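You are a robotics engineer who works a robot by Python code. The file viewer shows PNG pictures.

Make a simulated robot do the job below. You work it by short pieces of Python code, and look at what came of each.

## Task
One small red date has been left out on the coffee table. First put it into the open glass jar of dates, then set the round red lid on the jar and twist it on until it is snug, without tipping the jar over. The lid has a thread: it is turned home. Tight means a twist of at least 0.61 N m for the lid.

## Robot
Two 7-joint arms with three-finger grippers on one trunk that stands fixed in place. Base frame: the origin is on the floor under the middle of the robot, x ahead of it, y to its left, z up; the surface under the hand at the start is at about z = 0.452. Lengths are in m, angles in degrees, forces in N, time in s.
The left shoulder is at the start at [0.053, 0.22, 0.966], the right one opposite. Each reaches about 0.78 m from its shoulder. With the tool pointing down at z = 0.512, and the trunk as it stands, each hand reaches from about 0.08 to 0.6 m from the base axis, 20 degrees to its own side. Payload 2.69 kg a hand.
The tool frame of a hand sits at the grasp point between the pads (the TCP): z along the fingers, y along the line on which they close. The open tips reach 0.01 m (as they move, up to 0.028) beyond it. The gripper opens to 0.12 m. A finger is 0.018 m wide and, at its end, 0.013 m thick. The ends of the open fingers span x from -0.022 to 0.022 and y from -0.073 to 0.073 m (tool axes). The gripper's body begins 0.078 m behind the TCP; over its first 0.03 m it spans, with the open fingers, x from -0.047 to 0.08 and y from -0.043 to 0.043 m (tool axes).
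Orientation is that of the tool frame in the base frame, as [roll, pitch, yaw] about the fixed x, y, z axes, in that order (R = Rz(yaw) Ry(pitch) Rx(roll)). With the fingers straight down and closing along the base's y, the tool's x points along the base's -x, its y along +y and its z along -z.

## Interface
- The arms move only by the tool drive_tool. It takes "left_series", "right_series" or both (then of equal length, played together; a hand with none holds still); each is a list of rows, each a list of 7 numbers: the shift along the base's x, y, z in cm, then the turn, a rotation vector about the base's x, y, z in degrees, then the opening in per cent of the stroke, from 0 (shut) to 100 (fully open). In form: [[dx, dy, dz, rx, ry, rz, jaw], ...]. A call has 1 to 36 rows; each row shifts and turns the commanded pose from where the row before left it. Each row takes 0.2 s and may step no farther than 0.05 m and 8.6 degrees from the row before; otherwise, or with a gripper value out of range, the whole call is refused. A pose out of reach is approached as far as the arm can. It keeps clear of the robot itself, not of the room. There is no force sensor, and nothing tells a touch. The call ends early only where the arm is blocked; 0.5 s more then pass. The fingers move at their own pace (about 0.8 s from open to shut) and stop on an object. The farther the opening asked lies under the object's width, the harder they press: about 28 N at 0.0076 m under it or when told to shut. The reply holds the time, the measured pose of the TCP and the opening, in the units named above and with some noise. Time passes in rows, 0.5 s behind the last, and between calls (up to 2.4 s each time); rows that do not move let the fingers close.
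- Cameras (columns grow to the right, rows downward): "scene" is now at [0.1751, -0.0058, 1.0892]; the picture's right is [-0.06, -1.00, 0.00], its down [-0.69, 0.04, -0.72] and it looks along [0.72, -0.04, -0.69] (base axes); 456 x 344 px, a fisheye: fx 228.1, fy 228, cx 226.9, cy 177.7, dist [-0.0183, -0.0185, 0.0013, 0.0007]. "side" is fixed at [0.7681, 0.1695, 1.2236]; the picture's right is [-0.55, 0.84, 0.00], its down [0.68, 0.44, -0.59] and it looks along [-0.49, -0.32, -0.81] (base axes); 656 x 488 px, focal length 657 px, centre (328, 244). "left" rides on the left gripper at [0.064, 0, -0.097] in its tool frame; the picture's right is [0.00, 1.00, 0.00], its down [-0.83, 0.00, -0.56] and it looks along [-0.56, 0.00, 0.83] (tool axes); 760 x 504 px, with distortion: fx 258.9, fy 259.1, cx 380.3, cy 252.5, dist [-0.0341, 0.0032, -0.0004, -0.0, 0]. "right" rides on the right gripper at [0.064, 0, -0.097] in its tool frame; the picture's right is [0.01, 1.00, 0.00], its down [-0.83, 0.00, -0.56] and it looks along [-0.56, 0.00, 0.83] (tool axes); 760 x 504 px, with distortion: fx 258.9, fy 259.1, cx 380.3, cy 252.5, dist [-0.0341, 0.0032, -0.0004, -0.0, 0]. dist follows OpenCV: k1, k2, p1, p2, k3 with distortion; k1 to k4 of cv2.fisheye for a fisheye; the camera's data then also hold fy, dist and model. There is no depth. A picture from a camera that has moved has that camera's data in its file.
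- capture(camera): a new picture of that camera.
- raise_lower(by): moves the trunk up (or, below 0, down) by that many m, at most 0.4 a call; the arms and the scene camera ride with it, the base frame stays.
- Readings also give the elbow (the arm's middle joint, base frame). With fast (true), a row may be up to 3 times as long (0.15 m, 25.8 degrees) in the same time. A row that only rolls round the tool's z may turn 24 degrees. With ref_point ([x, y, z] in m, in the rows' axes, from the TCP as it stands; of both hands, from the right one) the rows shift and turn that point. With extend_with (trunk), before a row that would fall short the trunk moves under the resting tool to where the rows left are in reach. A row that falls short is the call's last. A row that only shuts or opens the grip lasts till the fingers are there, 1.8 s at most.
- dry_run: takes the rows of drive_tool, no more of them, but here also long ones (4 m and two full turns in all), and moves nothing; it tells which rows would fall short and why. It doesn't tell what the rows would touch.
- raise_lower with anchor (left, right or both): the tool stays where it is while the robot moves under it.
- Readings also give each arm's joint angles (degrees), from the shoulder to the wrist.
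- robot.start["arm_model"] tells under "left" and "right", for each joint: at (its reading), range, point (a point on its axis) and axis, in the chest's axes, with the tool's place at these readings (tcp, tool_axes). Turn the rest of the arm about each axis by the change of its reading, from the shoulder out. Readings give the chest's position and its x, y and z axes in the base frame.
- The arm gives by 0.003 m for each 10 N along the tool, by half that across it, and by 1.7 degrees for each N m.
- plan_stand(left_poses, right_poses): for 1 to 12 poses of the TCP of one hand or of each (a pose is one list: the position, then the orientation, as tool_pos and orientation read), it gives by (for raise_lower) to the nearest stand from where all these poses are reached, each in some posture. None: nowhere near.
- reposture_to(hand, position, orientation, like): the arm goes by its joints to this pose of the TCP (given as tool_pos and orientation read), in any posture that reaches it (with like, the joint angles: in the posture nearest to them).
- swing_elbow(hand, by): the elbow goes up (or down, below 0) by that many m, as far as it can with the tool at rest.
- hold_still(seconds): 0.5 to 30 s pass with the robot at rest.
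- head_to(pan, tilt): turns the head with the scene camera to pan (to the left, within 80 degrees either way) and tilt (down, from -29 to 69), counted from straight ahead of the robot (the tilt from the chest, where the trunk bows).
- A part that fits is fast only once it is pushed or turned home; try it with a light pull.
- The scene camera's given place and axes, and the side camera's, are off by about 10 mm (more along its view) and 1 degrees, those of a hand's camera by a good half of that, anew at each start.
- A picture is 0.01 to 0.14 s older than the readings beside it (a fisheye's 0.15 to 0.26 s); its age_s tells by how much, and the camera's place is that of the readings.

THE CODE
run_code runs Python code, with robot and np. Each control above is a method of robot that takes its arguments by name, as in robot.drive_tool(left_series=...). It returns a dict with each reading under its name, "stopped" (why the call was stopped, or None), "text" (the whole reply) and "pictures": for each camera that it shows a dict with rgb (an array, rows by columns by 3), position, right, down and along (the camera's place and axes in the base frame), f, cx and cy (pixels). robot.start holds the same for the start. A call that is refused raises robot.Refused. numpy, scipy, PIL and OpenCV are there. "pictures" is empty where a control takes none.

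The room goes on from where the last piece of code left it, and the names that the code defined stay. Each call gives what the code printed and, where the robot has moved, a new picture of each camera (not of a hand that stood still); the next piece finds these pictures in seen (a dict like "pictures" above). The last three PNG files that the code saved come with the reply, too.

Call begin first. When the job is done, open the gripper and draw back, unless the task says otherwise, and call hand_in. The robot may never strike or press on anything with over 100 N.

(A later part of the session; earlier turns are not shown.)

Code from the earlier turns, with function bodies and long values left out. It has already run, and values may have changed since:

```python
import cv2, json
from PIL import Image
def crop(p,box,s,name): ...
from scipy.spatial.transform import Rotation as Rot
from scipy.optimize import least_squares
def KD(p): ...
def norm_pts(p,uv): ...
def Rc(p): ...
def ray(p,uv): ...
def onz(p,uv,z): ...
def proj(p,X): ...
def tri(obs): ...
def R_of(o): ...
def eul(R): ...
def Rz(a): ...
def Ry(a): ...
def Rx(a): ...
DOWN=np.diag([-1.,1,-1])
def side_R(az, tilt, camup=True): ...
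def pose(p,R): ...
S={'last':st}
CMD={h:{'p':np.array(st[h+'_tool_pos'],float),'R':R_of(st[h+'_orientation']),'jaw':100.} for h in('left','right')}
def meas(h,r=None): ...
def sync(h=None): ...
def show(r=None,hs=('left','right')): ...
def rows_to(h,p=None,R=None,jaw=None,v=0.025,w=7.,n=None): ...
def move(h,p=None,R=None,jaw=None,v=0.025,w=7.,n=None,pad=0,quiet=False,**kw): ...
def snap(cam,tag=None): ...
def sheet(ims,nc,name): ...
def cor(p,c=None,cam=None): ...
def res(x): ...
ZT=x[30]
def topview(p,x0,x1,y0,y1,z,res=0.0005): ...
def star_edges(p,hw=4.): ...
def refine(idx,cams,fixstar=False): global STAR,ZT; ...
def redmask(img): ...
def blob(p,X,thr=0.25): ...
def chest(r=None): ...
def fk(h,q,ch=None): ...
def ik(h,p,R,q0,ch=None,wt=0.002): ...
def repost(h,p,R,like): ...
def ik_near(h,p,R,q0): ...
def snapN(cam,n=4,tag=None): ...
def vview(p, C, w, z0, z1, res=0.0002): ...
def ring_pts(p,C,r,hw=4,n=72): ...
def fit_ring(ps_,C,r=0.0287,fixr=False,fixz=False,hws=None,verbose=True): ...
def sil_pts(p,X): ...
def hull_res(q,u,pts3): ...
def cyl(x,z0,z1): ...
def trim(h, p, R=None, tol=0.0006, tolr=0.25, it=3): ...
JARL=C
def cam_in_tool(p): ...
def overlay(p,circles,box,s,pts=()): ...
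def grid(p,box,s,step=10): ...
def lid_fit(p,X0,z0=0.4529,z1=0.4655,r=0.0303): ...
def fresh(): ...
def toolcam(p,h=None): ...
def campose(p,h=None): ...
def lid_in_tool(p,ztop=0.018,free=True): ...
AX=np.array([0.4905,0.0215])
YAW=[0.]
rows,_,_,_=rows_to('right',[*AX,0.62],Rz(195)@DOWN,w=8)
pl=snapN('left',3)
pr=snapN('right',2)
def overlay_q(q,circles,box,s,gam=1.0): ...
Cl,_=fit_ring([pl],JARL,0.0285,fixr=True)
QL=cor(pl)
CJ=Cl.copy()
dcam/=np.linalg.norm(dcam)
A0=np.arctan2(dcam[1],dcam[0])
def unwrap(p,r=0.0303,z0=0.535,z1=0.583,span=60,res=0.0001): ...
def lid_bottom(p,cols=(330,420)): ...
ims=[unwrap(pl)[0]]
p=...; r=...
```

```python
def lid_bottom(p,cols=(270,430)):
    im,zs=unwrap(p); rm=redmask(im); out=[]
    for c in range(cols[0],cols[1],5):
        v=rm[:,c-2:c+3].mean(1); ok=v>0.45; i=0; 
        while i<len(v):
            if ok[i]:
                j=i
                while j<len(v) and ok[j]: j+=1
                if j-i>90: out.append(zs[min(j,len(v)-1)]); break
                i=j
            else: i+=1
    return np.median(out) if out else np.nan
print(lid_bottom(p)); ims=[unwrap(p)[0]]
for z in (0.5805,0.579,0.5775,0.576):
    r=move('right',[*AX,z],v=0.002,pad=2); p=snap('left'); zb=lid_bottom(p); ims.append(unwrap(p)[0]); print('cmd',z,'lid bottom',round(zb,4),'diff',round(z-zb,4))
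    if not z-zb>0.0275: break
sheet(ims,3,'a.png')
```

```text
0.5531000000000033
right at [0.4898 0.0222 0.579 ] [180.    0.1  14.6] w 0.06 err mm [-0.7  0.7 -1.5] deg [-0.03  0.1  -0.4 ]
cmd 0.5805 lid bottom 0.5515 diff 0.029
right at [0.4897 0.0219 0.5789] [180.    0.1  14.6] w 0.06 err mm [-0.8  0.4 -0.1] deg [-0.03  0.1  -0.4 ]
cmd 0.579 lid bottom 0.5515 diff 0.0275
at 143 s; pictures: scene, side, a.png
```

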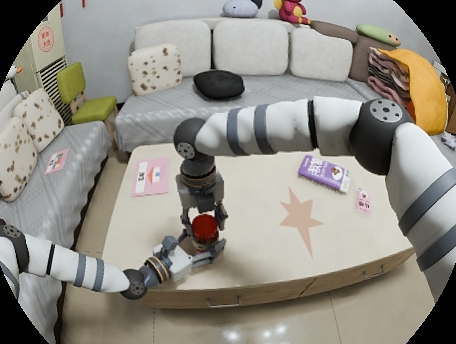

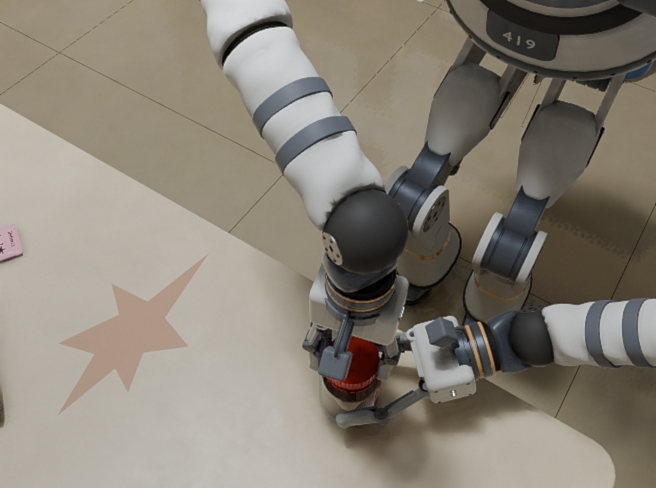

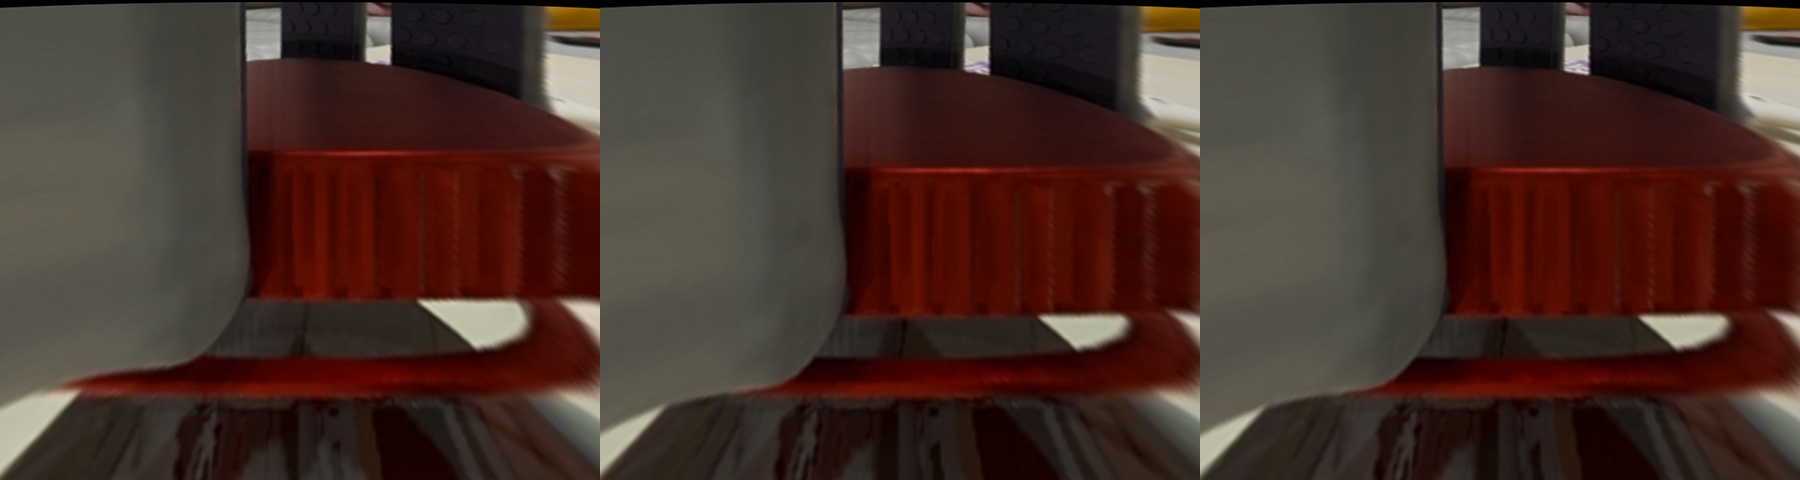

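```python
def shift1d(a,b,mx):
    a=a-a.mean(0); best=[]
    a=a.astype(float); b=b.astype(float); n=a.shape[1]
    for s_ in range(-mx,mx+1):
        A=a[:,mx:n-mx]; B=b[:,mx+s_:n-mx+s_]; A=A-A.mean(1,keepdims=True); B=B-B.mean(1,keepdims=True); best.append((A*B).sum()/np.sqrt((A*A).sum()*(B*B).sum()))
    best=np.array(best); k=int(np.clip(best.argmax(),1,2*mx-1)); d=(best[k-1]-best[k+1])/(2*(best[k-1]-2*best[k]+best[k+1]))
    return k+d-mx,best[k]
def xcorr(a,b,mx):
    n=a.shape[1]; r=cv2.matchTemplate(b.astype(np.float32),a[:,mx:n-mx].astype(np.float32),cv2.TM_CCOEFF_NORMED)[0]
    k=int(np.clip(r.argmax(),1,len(r)-2)); d=(r[k-1]-r[k+1])/(2*(r[k-1]-2*r[k]+r[k+1])); return k+d-mx,r[k]
def label(p): return unwrap(p,0.036,0.475,0.515,55,0.0004)[0][...,1]
QR=toolcam(pr)
def ribs(p):
    an=np.radians(np.arange(-50,50,0.2)); zs=np.arange(0.016,0.028,0.0003); Z,A=np.meshgrid(zs,an,indexing='ij')
    uv=proj(QR,np.c_[0.0004+0.0303*np.cos(A.ravel()),0.0003+0.0303*np.sin(A.ravel()),Z.ravel()]).reshape(*Z.shape,2).astype(np.float32)
    return cv2.remap(p['rgb'],uv[...,0],uv[...,1],cv2.INTER_CUBIC)
REF={'l':snap('left'),'r':snap('right')}; LOG=[]
def status(tag=''):
    a=snap('left'); b=snap('right'); zb=lid_bottom(a); ls,lc=xcorr(label(REF['l']),label(a),60)
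    mp,mR=meas('right'); e=Rot.from_matrix(mR@CMD['right']['R'].T).as_rotvec(degrees=True)
    e2=Rot.from_matrix(campose(b)[1]@CMD['right']['R'].T).as_rotvec(degrees=True)
    lp,lR=meas('left'); el=Rot.from_matrix(lR@CMD['left']['R'].T).as_rotvec(degrees=True)
    print(tag,'yaw',round(YAW[0],1),'cmdz',round(CMD['right']['p'][2],4),'lidz',round(zb,4),'jar turn',round(ls*0.2,2),round(float(lc),2),'Rlag',e.round(2),e2[2].round(2),'L',el.round(2),'w',S['last']['right_width'],S['last']['left_width'],'q7',S['last']['right_joint angles'][6])
    LOG.append((YAW[0],a,b)); return a,b
def turn(da,dz=0.,w=6.,pad=1):
    YAW[0]+=da; r=move('right',CMD['right']['p']+[0,0,dz],Rz(da)@CMD['right']['R'],w=w,pad=pad,quiet=True); return r
status()
for k in range(4):
    r=turn(-30,-0.00025); a,b=status()
    if r['stopped']: break
sheet([unwrap(l[1])[0] for l in LOG],3,'a.png'); sheet([ribs(l[2]) for l in LOG],1,'b.png')
```

```text
yaw 195 cmdz 0.579 lidz 0.5515 jar turn -0.0 1.0 Rlag [-0.03  0.1  -0.4 ] -0.32 L [0.02 0.13 0.27] w 0.06 0.0705 q7 -128.9
 yaw 165 cmdz 0.5788 lidz 0.5511 jar turn -0.0 1.0 Rlag [-0.17  0.15 -0.2 ] -0.3 L [-0.05  0.2   0.08] w 0.06 0.0705 q7 -99.7
 yaw 135 cmdz 0.5785 lidz 0.5508 jar turn 0.01 1.0 Rlag [-0.28  0.14 -0.1 ] 0.01 L [-0.13 -0.01  0.17] w 0.06 0.0705 q7 -70.4
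 yaw 105 cmdz 0.5782 lidz 0.5506 jar turn 0.0 1.0 Rlag [ 0.07  0.12 -0.3 ] -0.25 L [-0.14 -0.15 -0.04] w 0.06 0.0705 q7 -40.6
 yaw 75 cmdz 0.578 lidz 0.5503 jar turn 0.01 1.0 Rlag [ 0.19 -0.05  0.1 ] 0.0 L [-0.01 -0.14 -0.15] w 0.06 0.0705 q7 -11.4
at 148 s; pictures: scene, right, side, a.png, b.png
```

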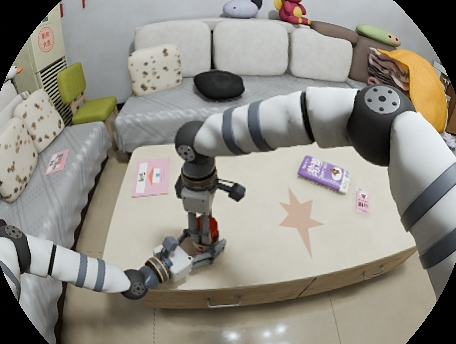

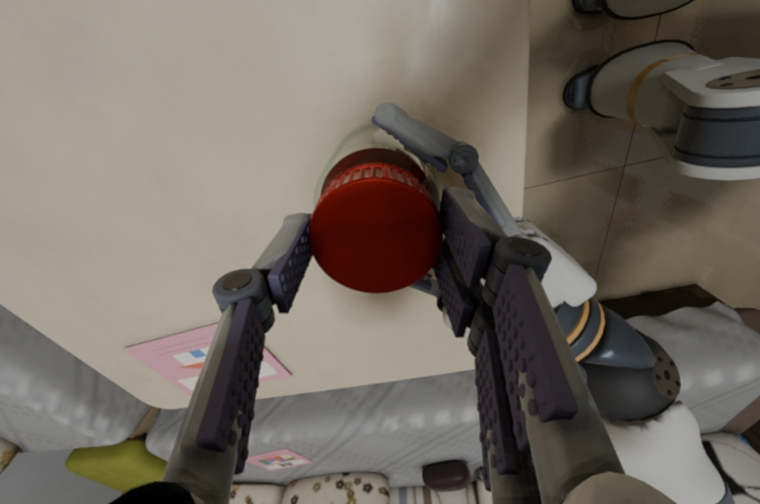

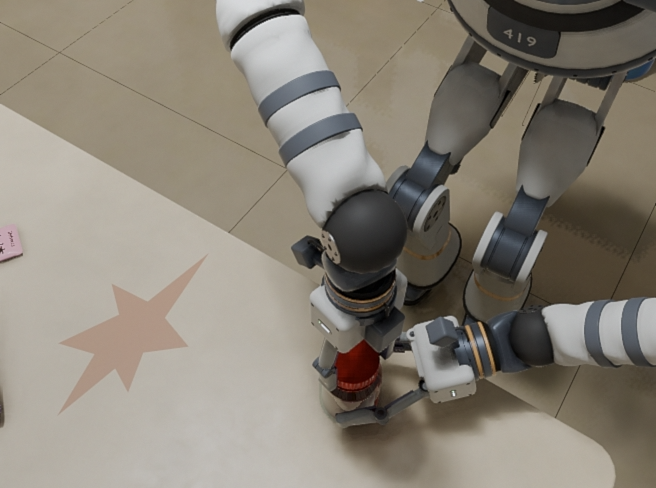

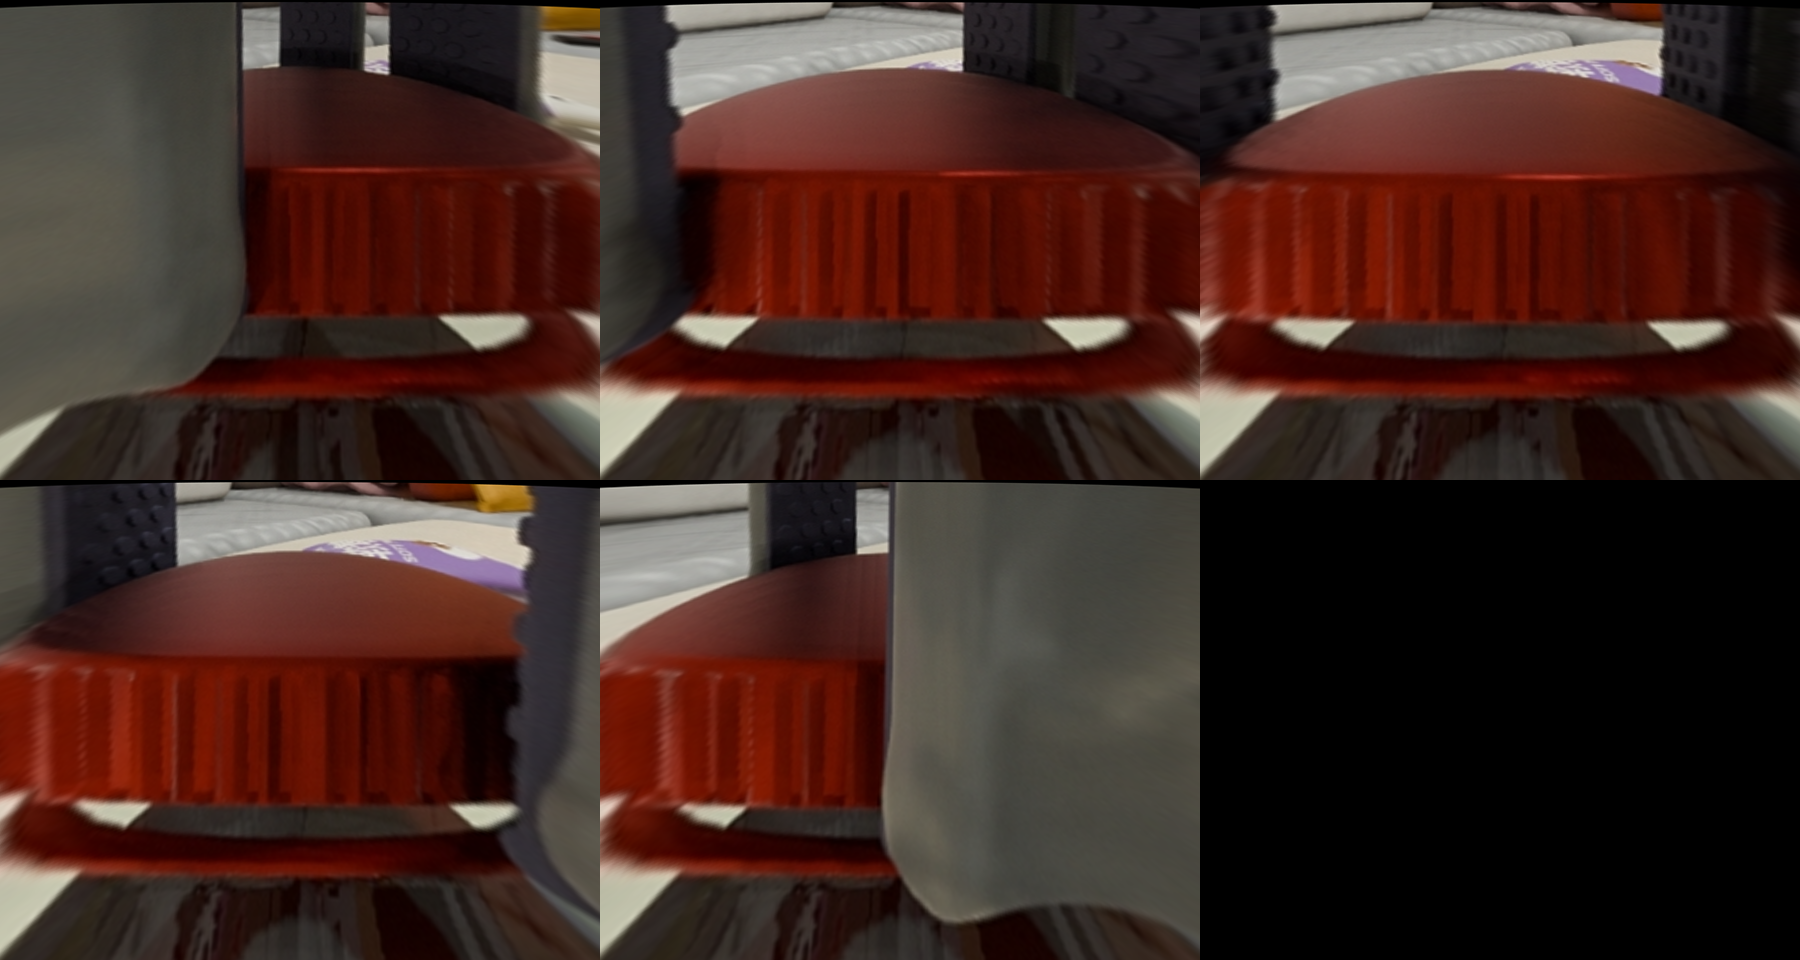

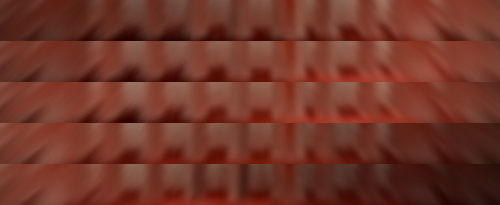

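```python
def gray(p): return cv2.cvtColor(p['rgb'],cv2.COLOR_RGB2GRAY)
def track(pa,pb,mask,n=150):
    a,b=gray(pa),gray(pb); b=np.clip(b*(a[mask>0].mean()/b[mask>0].mean()),0,255).astype(np.uint8)
    u=cv2.goodFeaturesToTrack(a,n,0.02,6,mask=mask)
    v,ok,_=cv2.calcOpticalFlowPyrLK(a,b,u,None,winSize=(17,17),maxLevel=3); w,ok2,_=cv2.calcOpticalFlowPyrLK(b,a,v,None,winSize=(17,17),maxLevel=3)
    k=(ok[:,0]>0)&(np.linalg.norm((w-u)[:,0],axis=1)<0.3); return u[k,0],v[k,0]
ML=np.zeros((504,760),np.uint8); ML[6:110,8:170]=255; ML[6:60,610:752]=255
def left_yaw(p,ref=None):
    ref=ref or REF['l']; u,v=track(ref,p,ML); a,b=ray(QL,u),ray(QL,v)
    return float(np.median(np.degrees(np.arctan2(a[:,1],a[:,0])-np.arctan2(b[:,1],b[:,0]))))
print([round(left_yaw(l[1]),3) for l in LOG])
for k in range(9):
    r=turn(-20,-0.0002,w=5); a,b=status(); ly=left_yaw(a); print('   left yaw',round(ly,3))
    if r['stopped'] or abs(ly)>0.25: break
sheet([unwrap(l[1])[0] for l in LOG[-6:]],3,'a.png'); sheet([cv2.resize(ribs(l[2]),None,fx=2,fy=1.5) for l in LOG],1,'b.png')
```

```text
[-0.0, -0.102, -0.143, -0.263, -0.235]
 yaw 55 cmdz 0.5778 lidz 0.5506 jar turn 0.01 1.0 Rlag [-0.06 -0.08 -0.1 ] -0.2 L [-0.26 -0.16 -0.03] w 0.06 0.0705 q7 7.9
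   left yaw -0.217
 yaw 35 cmdz 0.5776 lidz 0.5499 jar turn 0.0 1.0 Rlag [ 0.08  0.06 -0.2 ] -0.26 L [-0.15  0.01 -0.03] w 0.06 0.0705 q7 26.6
   left yaw -0.201
 yaw 15 cmdz 0.5774 lidz 0.5496 jar turn -0.01 1.0 Rlag [ 0.29  0.08 -0.3 ] -0.12 L [-0.17  0.03 -0.02] w 0.06 0.0705 q7 45.5
   left yaw -0.247
 yaw -5 cmdz 0.5772 lidz 0.5494 jar turn -0.01 1.0 Rlag [ 0.21  0.08 -0.1 ] -0.14 L [-0.09  0.1  -0.02] w 0.06 0.0705 q7 63.7
   left yaw -0.214
 yaw -25 cmdz 0.577 lidz 0.5491 jar turn 0.0 1.0 Rlag [ 0.19 -0.31 -0.1 ] -0.17 L [-0.06 -0.08  0.26] w 0.06 0.0705 q7 82.7
   left yaw -0.229
 yaw -45 cmdz 0.5768 lidz 0.5489 jar turn -0.0 1.0 Rlag [ 0.21 -0.35  0.2 ] 0.19 L [-0.04  0.04  0.07] w 0.06 0.0705 q7 99.9
   left yaw -0.195
 yaw -65 cmdz 0.5766 lidz 0.5486 jar turn -0.07 1.0 Rlag [-0.14 -0.18  1.4 ] 1.48 L [-0.22  0.09 -1.21] w 0.06 0.0705 q7 116.7
   left yaw -1.326
at 157 s; pictures: scene, right, side, a.png, b.png
```

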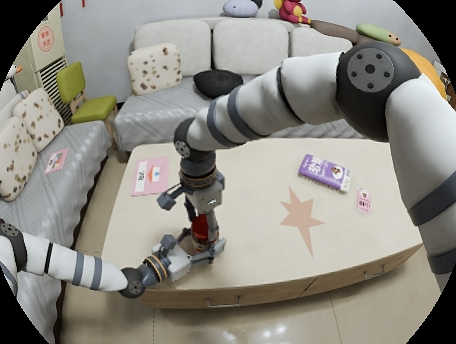

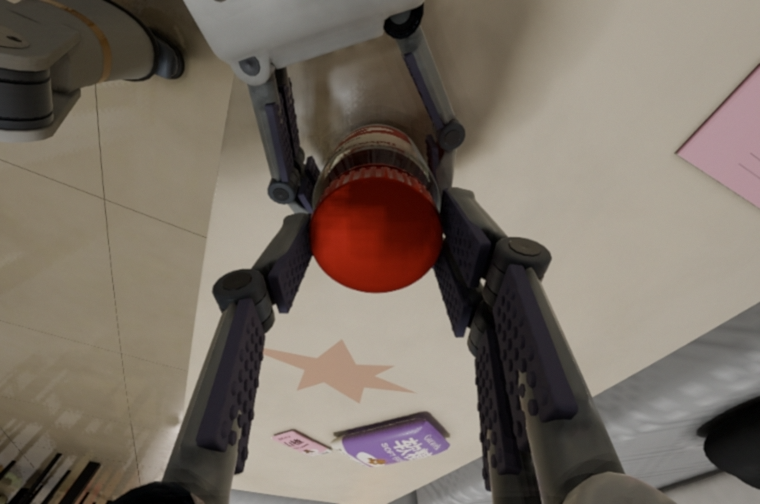

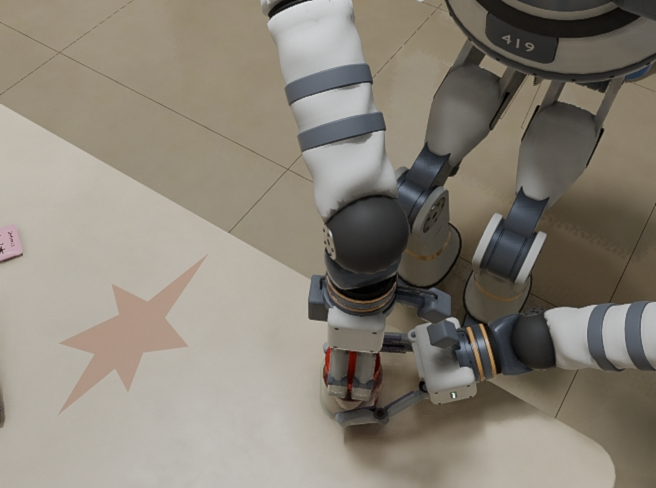

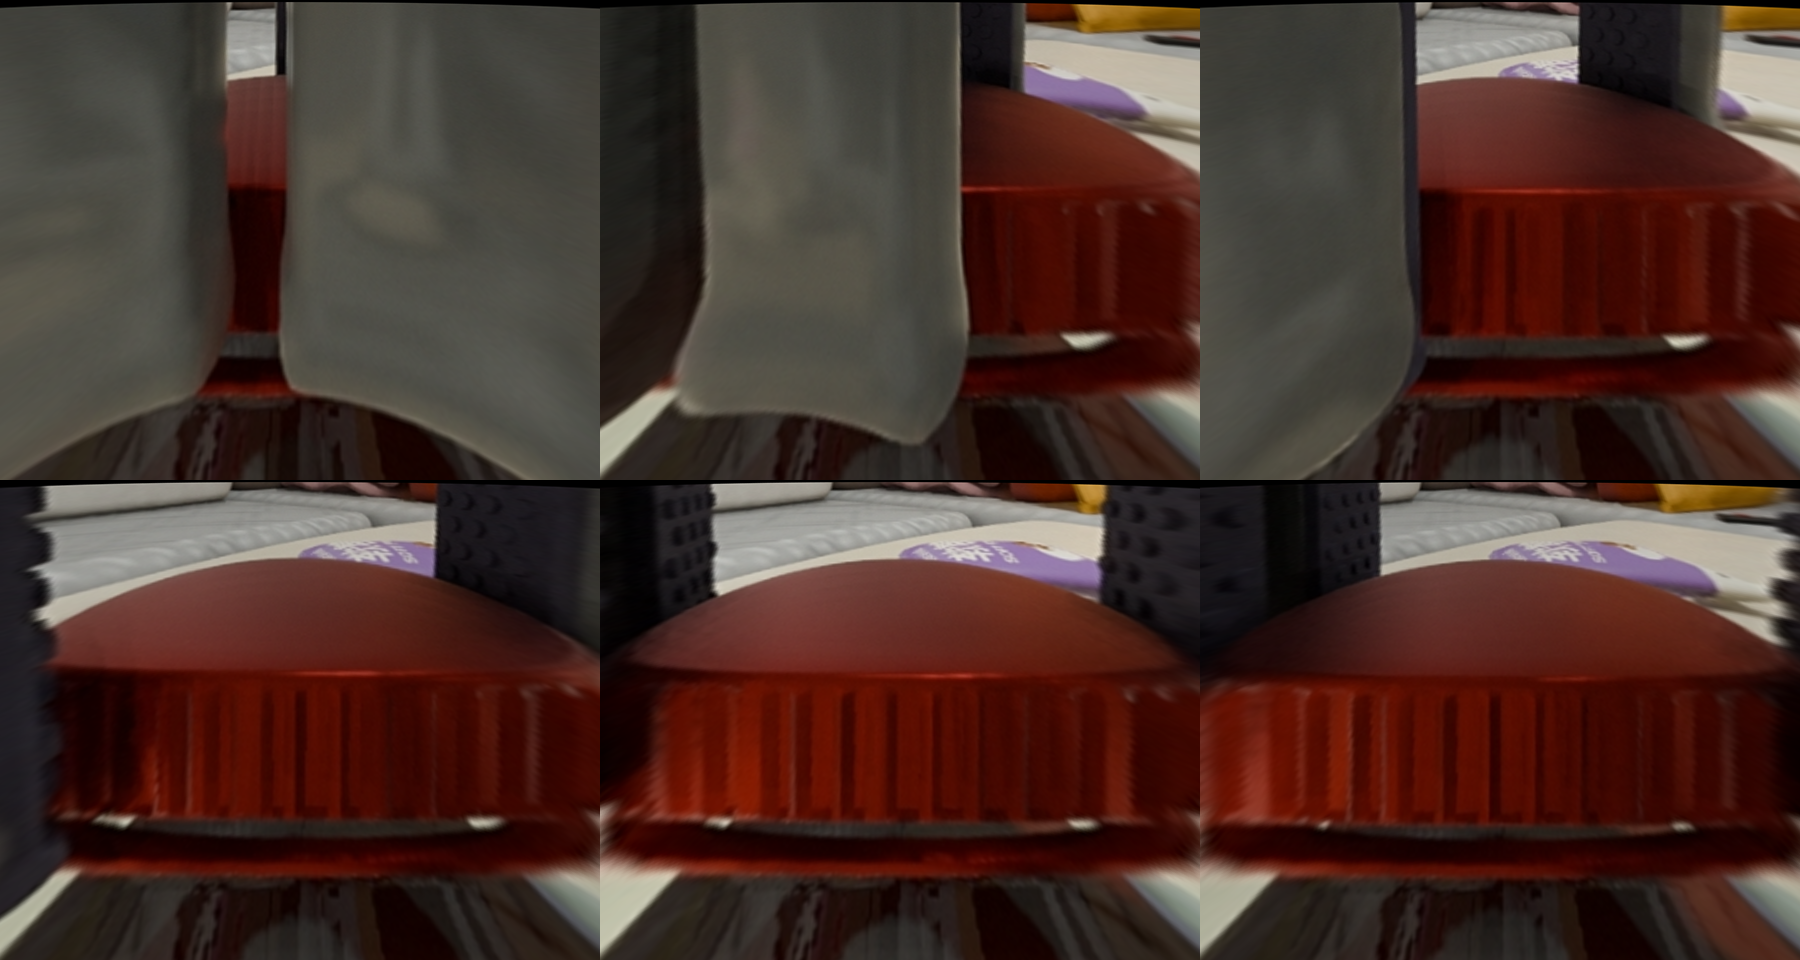

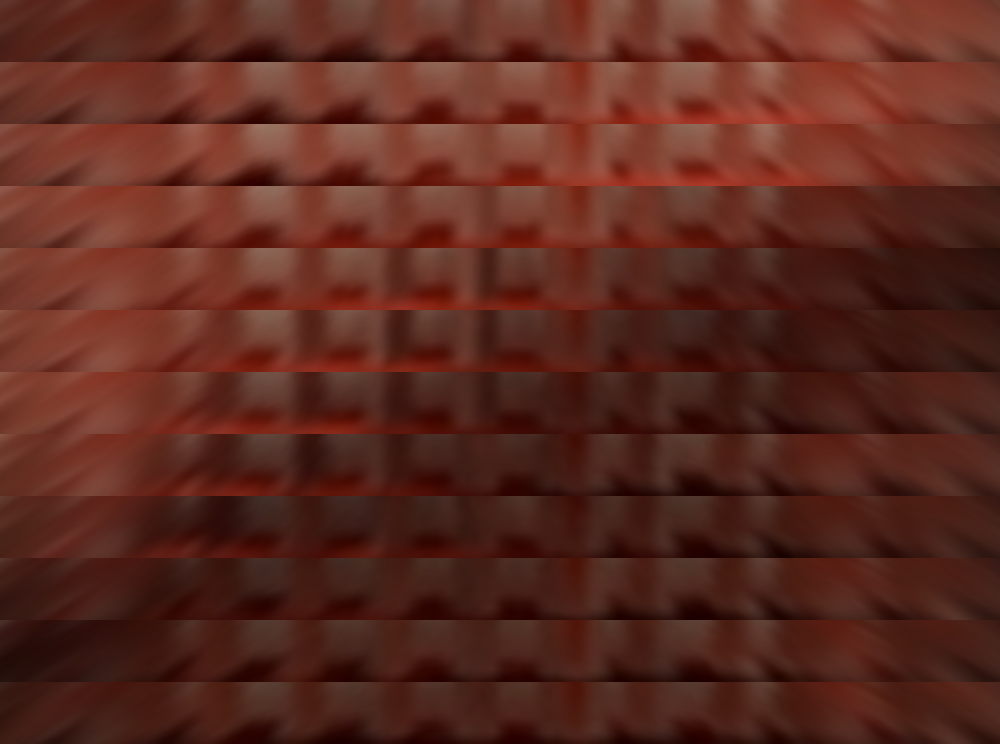

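```python
fresh(); aL,bL=status('loaded'); print('left yaw',left_yaw(aL))
move('right',jaw=52,n=1); move('right',jaw=62,n=1,pad=3)
aU,bU=status('free'); print('left yaw',left_yaw(aU),'left spring-back',left_yaw(aU,aL))
MR=np.zeros((504,760),np.uint8); MR[5:500,5:160]=255; MR[5:260,160:185]=255; MR[325:500,262:440]=255; MR[5:500,650:755]=255
def right_rot(pa,pb):
    u,v=track(pa,pb,MR,300); qa=cor(pa); da=ray(qa,u); db=ray(qa,v)
    # rough depth: table plane if the ray hits the table, else floor or 1.5 m
    X=onz(qa,u,ZT); ont=(X[:,0]>0.37)&(X[:,0]<0.97)&(X[:,1]<0.3)&(X[:,1]>-0.8)&(da[:,2]<0)
    Xf=onz(qa,u,0.); far=qa['position']+1.5*da; okf=(da[:,2]<-0.4)
    X=np.where(ont[:,None],X,np.where(okf[:,None],Xf,far)); T=CMD['right']['p']
    def f(x):
        R=Rot.from_rotvec(x[:3]).as_matrix(); c=T+R@(qa['position']-T)+x[3:]; d=(X-c)@R; d/=np.linalg.norm(d,axis=1,keepdims=True)
        return np.r_[((d-db)*260).ravel(),x[3:]/0.002]
    s=least_squares(f,np.zeros(6),loss='soft_l1',f_scale=0.3,x_scale=0.001); print('n',len(u),'rot deg',np.degrees(s.x[:3]).round(2),'shift mm',(s.x[3:]*1000).round(1),'rms',s.fun.std().round(2)); return np.degrees(s.x[2])
d=right_rot(bL,bU); print('torque about',abs(d)/1.7)
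sheet([aL['rgb'],bL['rgb'],aU['rgb'],bU['rgb']],2,'a.png')
```

```text
loaded yaw -65 cmdz 0.5766 lidz 0.5484 jar turn -0.13 0.99 Rlag [-0.18 -0.31  1.4 ] 1.45 L [-0.23  0.11 -1.21] w 0.06 0.0705 q7 116.8
left yaw -1.360483503562257
right at [0.4904 0.022  0.5785] [179.9   0.3 114.9] w 0.0618 err mm [-0.1  0.5  1.9] deg [-0.23 -0.22 -0.1 ]
right at [0.4904 0.022  0.5784] [179.9   0.3 114.9] w 0.074 err mm [-0.1  0.5  1.8] deg [-0.23 -0.22 -0.1 ]
free yaw -65 cmdz 0.5766 lidz 0.5482 jar turn -0.22 0.98 Rlag [-0.23 -0.22 -0.1 ] -0.12 L [ 0.33  0.23 -0.05] w 0.074 0.0705 q7 118.0
left yaw -0.17544612123688025 left spring-back 1.1885966540458615
n 119 rot deg [-0.03  0.07 -1.57] shift mm [0.2 0.7 1.6] rms 1.63
torque about 0.9250134118527983
at 160 s; pictures: scene, right, side, a.png
```

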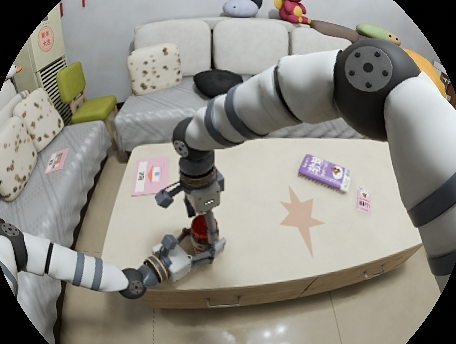

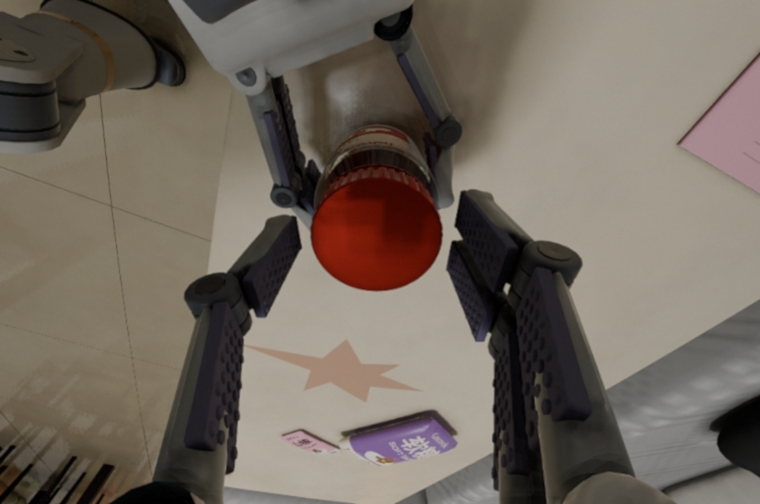

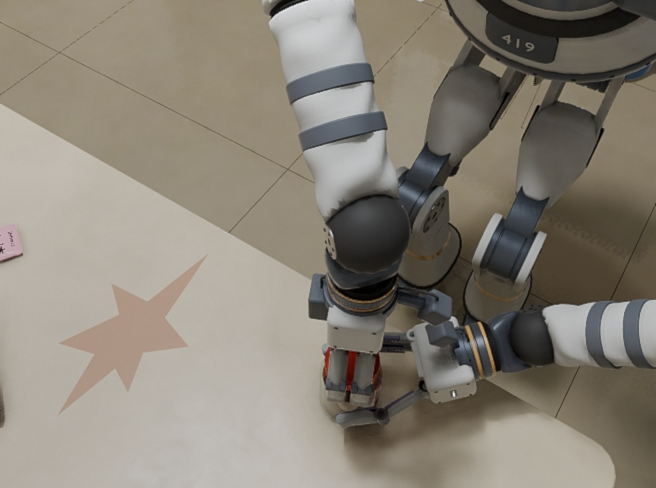

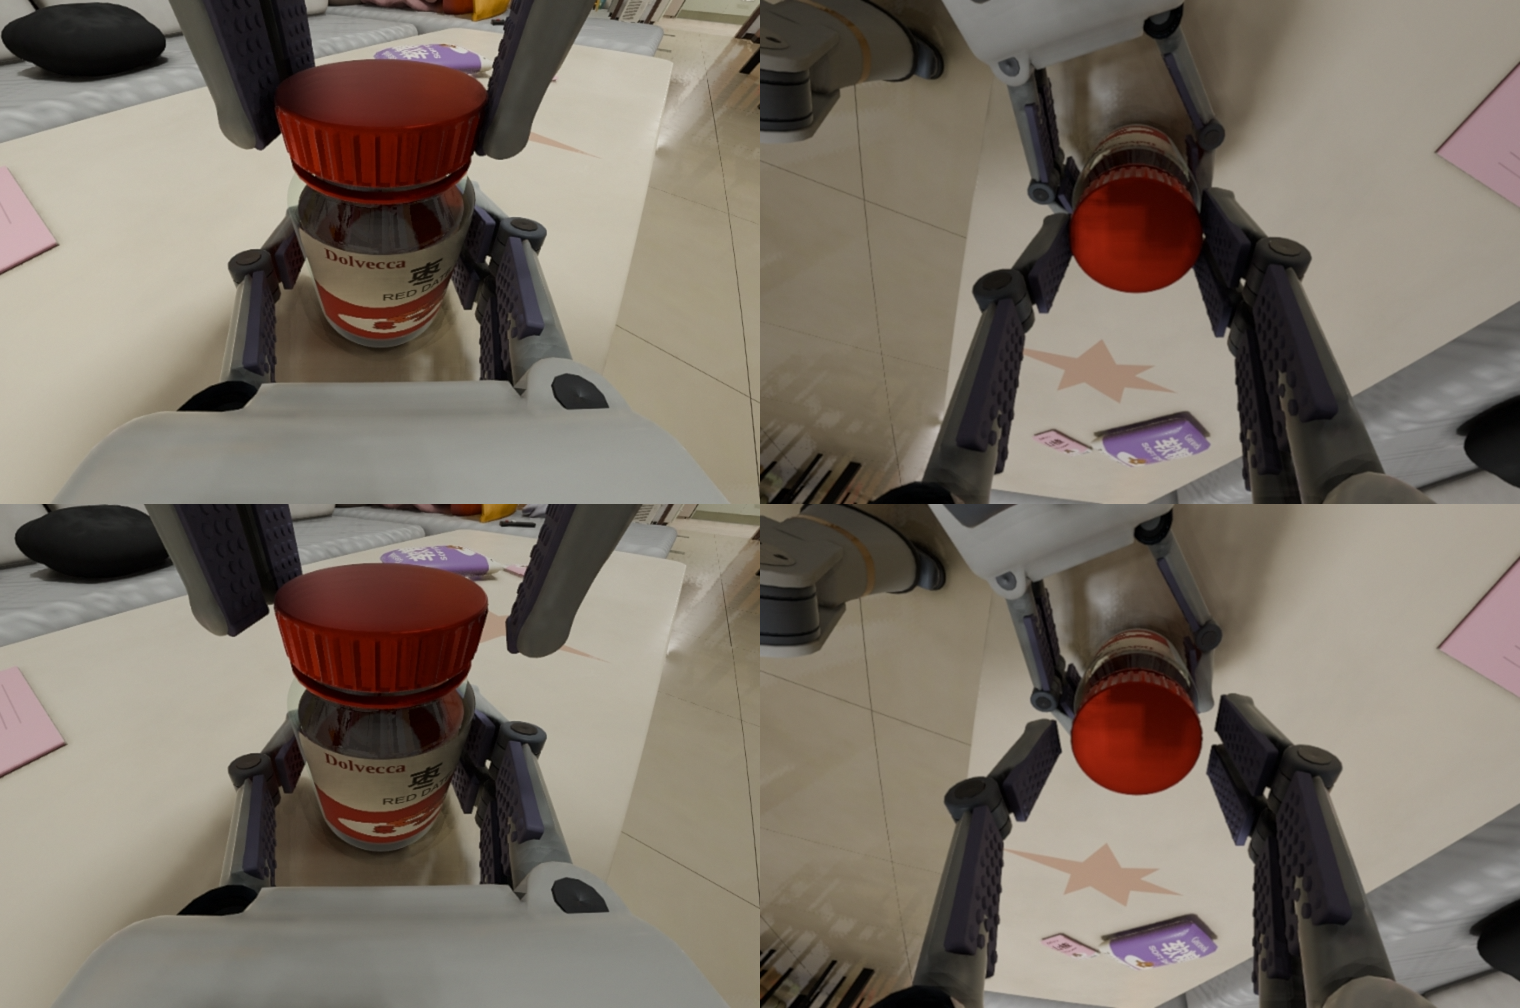

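```python
def lidribs(p): return unwrap(p,0.0303,0.5505,0.559,32,0.0002)[0][...,0]
move('right',CMD['right']['p']-[0,0,0.0016],n=1,pad=1,quiet=True)
a0,b0=status('open')
move('right',jaw=53,n=1); move('right',jaw=49,n=1); move('right',jaw=38,n=1,pad=2)
a1,b1=status('gripped')
def meas_t(a,b):
    lid=xcorr(lidribs(a0),lidribs(a),20); lab=xcorr(label(a0),label(a),20); ly=left_yaw(a,a0)
    print('   lid on jar deg',round((lid[0]-lab[0])*0.2,2),round(float(lid[1]),2),'left give',round(ly,2),'-> Nm',round(abs(ly)/1.7,2)); return ly,(lid[0]-lab[0])*0.2
meas_t(a1,b1); tot=0
for da in (1.5,0.7,0.6,0.6,0.5):
    turn(-da,0,w=1,pad=2); tot+=da; a,b=status(); ly,mv=meas_t(a,b); d=right_rot(b0,b); print('   right lag',round(tot+d,2),'-> Nm',round((tot+d)/1.7,2))
    if abs(ly)>1.35: break
```

```text
open yaw -65 cmdz 0.575 lidz 0.5482 jar turn -0.22 0.98 Rlag [-0.23 -0.22 -0.1 ] -0.1 L [ 0.33  0.23 -0.05] w 0.074 0.0705 q7 118.0
right at [0.4902 0.0231 0.5774] [179.9   0.3 114.9] w 0.0632 err mm [-0.3  1.6  2.4] deg [-0.23 -0.22 -0.1 ]
right at [0.4905 0.0231 0.5774] [180.    0.1 114.9] w 0.0604 err mm [0.  1.6 2.4] deg [-0.09 -0.04 -0.1 ]
right at [0.4905 0.0231 0.5775] [180.    0.1 114.9] w 0.0604 err mm [0.  1.6 2.5] deg [-0.09 -0.04 -0.1 ]
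gripped yaw -65 cmdz 0.575 lidz 0.5482 jar turn -0.21 0.99 Rlag [-0.09 -0.04 -0.1 ] -0.04 L [0.22 0.2  0.16] w 0.0604 0.0705 q7 117.7
   lid on jar deg -0.02 1.0 left give 0.01 -> Nm 0.01
 yaw -66.5 cmdz 0.575 lidz 0.5482 jar turn -0.21 0.99 Rlag [-0.1  -0.26  0.7 ] 0.62 L [ 0.2   0.08 -0.45] w 0.0604 0.0705 q7 118.5
   lid on jar deg -0.1 0.99 left give -0.63 -> Nm 0.37
n 142 rot deg [ 0.11 -0.02 -0.69] shift mm [-0.5 -0.6 -0.4] rms 0.64
   right lag 0.81 -> Nm 0.48
 yaw -67.2 cmdz 0.575 lidz 0.5482 jar turn -0.21 0.99 Rlag [-0.14 -0.17  0.9 ] 0.98 L [ 0.18  0.1  -0.95] w 0.0604 0.0705 q7 118.9
   lid on jar deg -0.15 0.99 left give -0.98 -> Nm 0.58
n 137 rot deg [ 0.06  0.06 -1.14] shift mm [-0.6 -0.6 -0.4] rms 0.34
   right lag 1.06 -> Nm 0.62
 yaw -67.8 cmdz 0.575 lidz 0.5482 jar turn -0.21 0.99 Rlag [-0.04  0.09  1.3 ] 1.33 L [ 0.19  0.24 -1.03] w 0.0604 0.0705 q7 118.7
   lid on jar deg -0.21 0.99 left give -1.12 -> Nm 0.66
n 135 rot deg [ 0.03  0.26 -1.35] shift mm [-0.2 -0.5 -0.6] rms 0.26
   right lag 1.45 -> Nm 0.85
 yaw -68.4 cmdz 0.575 lidz 0.5482 jar turn -0.22 0.99 Rlag [-0.21  0.24  1.1 ] 1.19 L [ 0.18  0.1  -1.05] w 0.0604 0.0705 q7 119.2
   lid on jar deg -0.78 0.99 left give -1.2 -> Nm 0.71
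n 135 rot deg [-0.02  0.4  -2.06] shift mm [-0.1 -0.3 -0.8] rms 0.3
   right lag 1.34 -> Nm 0.79
 yaw -68.9 cmdz 0.575 lidz 0.5482 jar turn -0.22 0.99 Rlag [-0.28  0.43  1.1 ] 1.08 L [-0.03  0.19 -1.12] w 0.0604 0.0705 q7 119.5
   lid on jar deg -1.36 0.98 left give -1.19 -> Nm 0.7
n 103 rot deg [-0.15  0.56 -2.68] shift mm [ 0.1 -0.  -0.8] rms 0.63
   right lag 1.22 -> Nm 0.72
at 167 s; pictures: scene, right, side
```

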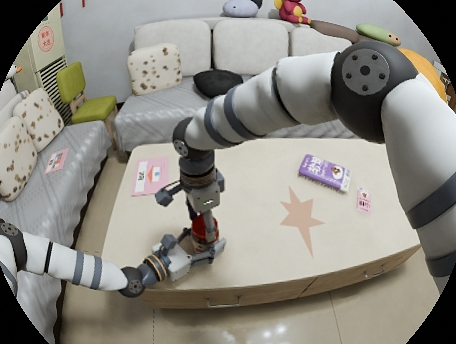

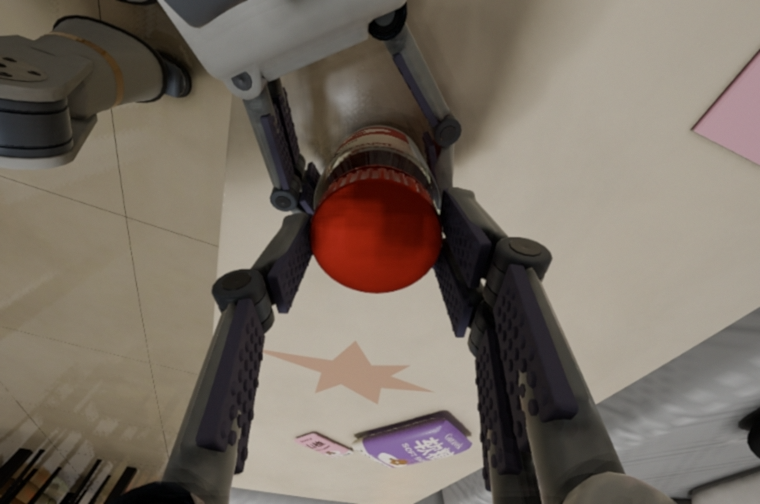

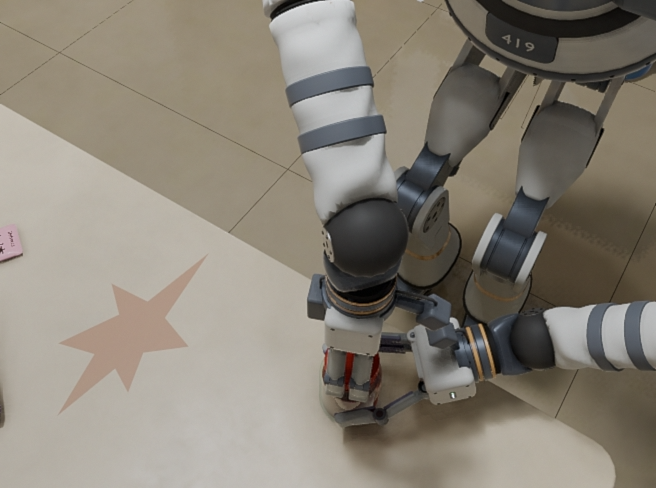

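```python
def lid_rel(aprev,a): return (xcorr(lidribs(aprev),lidribs(a),20)[0]-xcorr(label(aprev),label(a),20)[0])*0.2
ap=a; bp=b; rot=d
for k in range(4):
    turn(-2,0,w=1,pad=2); tot+=2; a,b=status(); ly=left_yaw(a,a0); rot+=right_rot(bp,b)
    sl=xcorr(ribs(b1)[...,1],ribs(b)[...,1],20)[0]*0.2
    print('   lid step',round(lid_rel(ap,a),2),'left Nm',round(abs(ly)/1.7,2),'right Nm',round((tot+rot)/1.7,2),'slip in fingers',round(sl,2)); ap,bp=a,b
    if abs(ly)/1.7>0.86 or abs(sl)>1.5: break
```

```text
yaw -70.9 cmdz 0.575 lidz 0.5482 jar turn -0.23 0.99 Rlag [-0.14  0.38  1.3 ] 1.25 L [ 0.2   0.22 -1.34] w 0.0604 0.0705 q7 121.0
n 133 rot deg [ 0.23 -0.06 -1.9 ] shift mm [ 0.2 -0.6 -0.2] rms 0.76
   lid step -1.61 left Nm 0.82 right Nm 0.78 slip in fingers -0.08
 yaw -72.9 cmdz 0.575 lidz 0.548 jar turn -0.28 0.98 Rlag [-0.31  0.32  1.5 ] 1.56 L [ 0.04  0.11 -1.43] w 0.0604 0.0705 q7 122.8
n 122 rot deg [-0.22 -0.2  -1.76] shift mm [ 0.3  0.3 -0. ] rms 0.53
   lid step -1.19 left Nm 0.84 right Nm 0.92 slip in fingers -0.65
 yaw -74.9 cmdz 0.575 lidz 0.5479 jar turn -0.33 0.97 Rlag [-0.15  0.17  1.4 ] 1.43 L [ 0.02  0.13 -1.43] w 0.0604 0.0705 q7 124.5
n 119 rot deg [ 0.04 -0.09 -2.07] shift mm [ 0.4 -0.3 -0.3] rms 0.89
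   lid step -1.03 left Nm 0.85 right Nm 0.87 slip in fingers -1.31
 yaw -76.9 cmdz 0.575 lidz 0.5477 jar turn -0.38 0.96 Rlag [-0.12  0.07  1.7 ] 1.77 L [ 0.22  0.2  -1.44] w 0.0604 0.0705 q7 126.0
n 110 rot deg [ 0.14 -0.09 -1.75] shift mm [ 0.1 -0.3 -0.2] rms 0.71
   lid step -1.52 left Nm 0.98 right Nm 1.02 slip in fingers -1.31
at 171 s; pictures: scene, right, side
```

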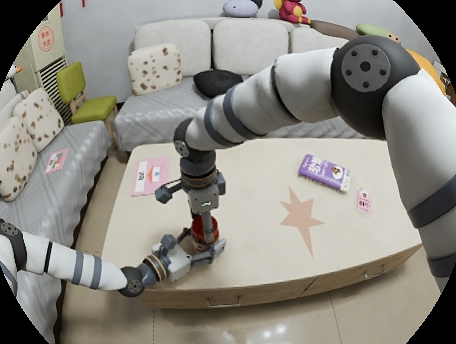

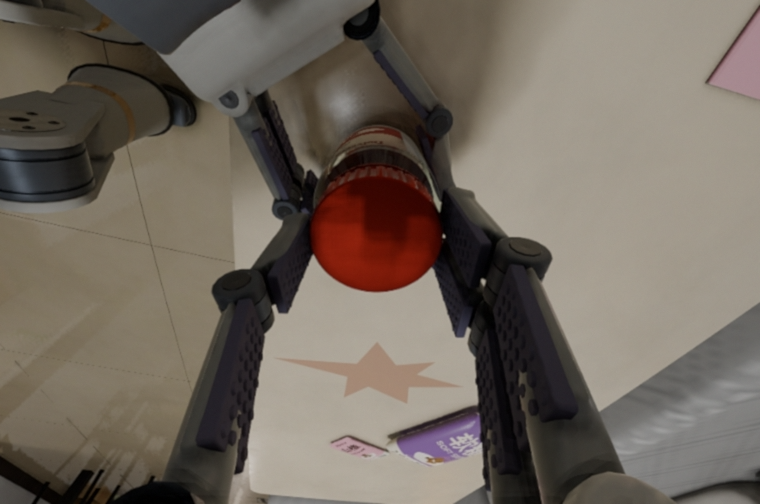

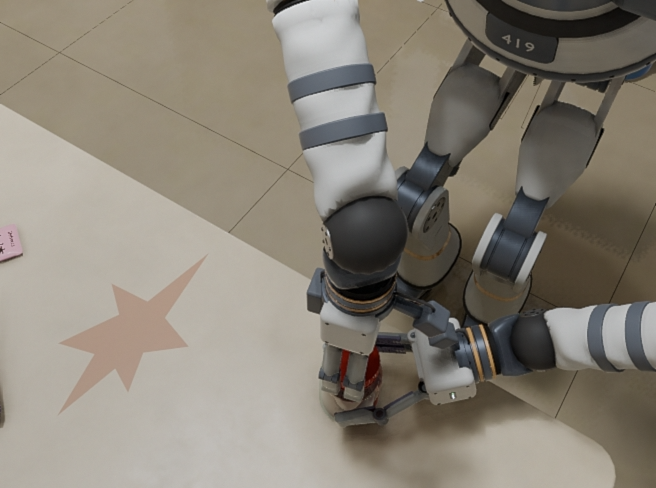

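```python
aL,bL=a,b
move('right',jaw=52,n=1); move('right',jaw=62,n=1,pad=2)
aU,bU=status('free'); print('left spring-back Nm',round(abs(left_yaw(aU,aL))/1.7,2),'right',round(abs(right_rot(bL,bU))/1.7,2),'lid moved',round(lid_rel(aL,aU),2))
move('right',jaw=53,n=1); move('right',jaw=49,n=1); move('right',jaw=38,n=1,pad=1)
move('right',CMD['right']['p']+[0,0,0.003],v=0.001,pad=2); aP,bP=status('pull')
move('right',CMD['right']['p']-[0,0,0.003],v=0.001,pad=2); aQ,bQ=status('back')
move('right',jaw=53,n=1); move('right',jaw=66,n=1,pad=1)
move('right',CMD['right']['p']+[0,0,0.07],v=0.012,pad=1); aE,bE=status('clear'); print('lid moved',round(lid_rel(aU,aE),2))
sheet([unwrap(x)[0] for x in (aU,aP,aE)],3,'a.png'); Image.fromarray(aE['rgb']).save('b.png')
```

```text
right at [0.49   0.023  0.5779] [-179.9    0.1  103.2] w 0.0626 err mm [-0.5  1.5  2.9] deg [-0.12  0.07  0.1 ]
right at [0.49   0.023  0.5778] [-179.9    0.   103.2] w 0.0742 err mm [-0.5  1.5  2.8] deg [-0.02  0.1   0.1 ]
free yaw -76.9 cmdz 0.575 lidz 0.5477 jar turn -0.39 0.96 Rlag [-0.02  0.1   0.1 ] -0.09 L [ 0.29  0.12 -0.05] w 0.0742 0.0705 q7 127.3
n 116 rot deg [-0.01 -0.04 -1.78] shift mm [ 1.3  0.2 -0.5] rms 1.27
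left spring-back Nm 0.95 right 1.05 lid moved 0.17
right at [0.49   0.023  0.5778] [-179.9    0.   103.2] w 0.0635 err mm [-0.5  1.5  2.8] deg [-0.02  0.1   0.1 ]
right at [0.4897 0.023  0.5778] [-179.8    0.   103.2] w 0.0606 err mm [-0.8  1.5  2.8] deg [-0.05  0.19  0.1 ]
right at [0.4897 0.0229 0.5778] [-179.8    0.   103.1] w 0.0606 err mm [-0.8  1.4  2.8] deg [-0.05  0.19 -0.  ]
right at [0.4904 0.0225 0.5781] [-179.8    0.1  103.1] w 0.0606 err mm [-0.1  1.   0.1] deg [-0.14  0.17 -0.  ]
pull yaw -76.9 cmdz 0.578 lidz 0.5477 jar turn -0.39 0.96 Rlag [-0.14  0.17 -0.  ] -0.11 L [0.09 0.19 0.17] w 0.0606 0.0705 q7 127.4
right at [0.4908 0.0224 0.578 ] [-179.9    0.   103.2] w 0.0606 err mm [0.3 0.9 3. ] deg [-0.02  0.1   0.1 ]
back yaw -76.9 cmdz 0.575 lidz 0.5477 jar turn -0.39 0.96 Rlag [-0.02  0.1   0.1 ] -0.1 L [0.15 0.28 0.17] w 0.0606 0.0705 q7 127.3
right at [0.4904 0.0221 0.5765] [-179.9    0.   103.2] w 0.0636 err mm [-0.1  0.6  1.5] deg [-0.02  0.1   0.1 ]
right at [0.4903 0.0221 0.5765] [-179.9    0.   103.2] w 0.0797 err mm [-0.2  0.6  1.5] deg [-0.02  0.1   0.1 ]
right at [0.4892 0.0217 0.6459] [-179.9    0.   103.2] w 0.0797 err mm [-1.3  0.2  0.9] deg [-0.02  0.1   0.1 ]
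clear yaw -76.9 cmdz 0.645 lidz 0.5477 jar turn -0.39 0.96 Rlag [-0.02  0.1   0.1 ] -0.02 L [0.05 0.09 0.16] w 0.0797 0.0705 q7 125.5
lid moved 0.01
at 182 s; pictures: scene, right, side, a.png, b.png
```

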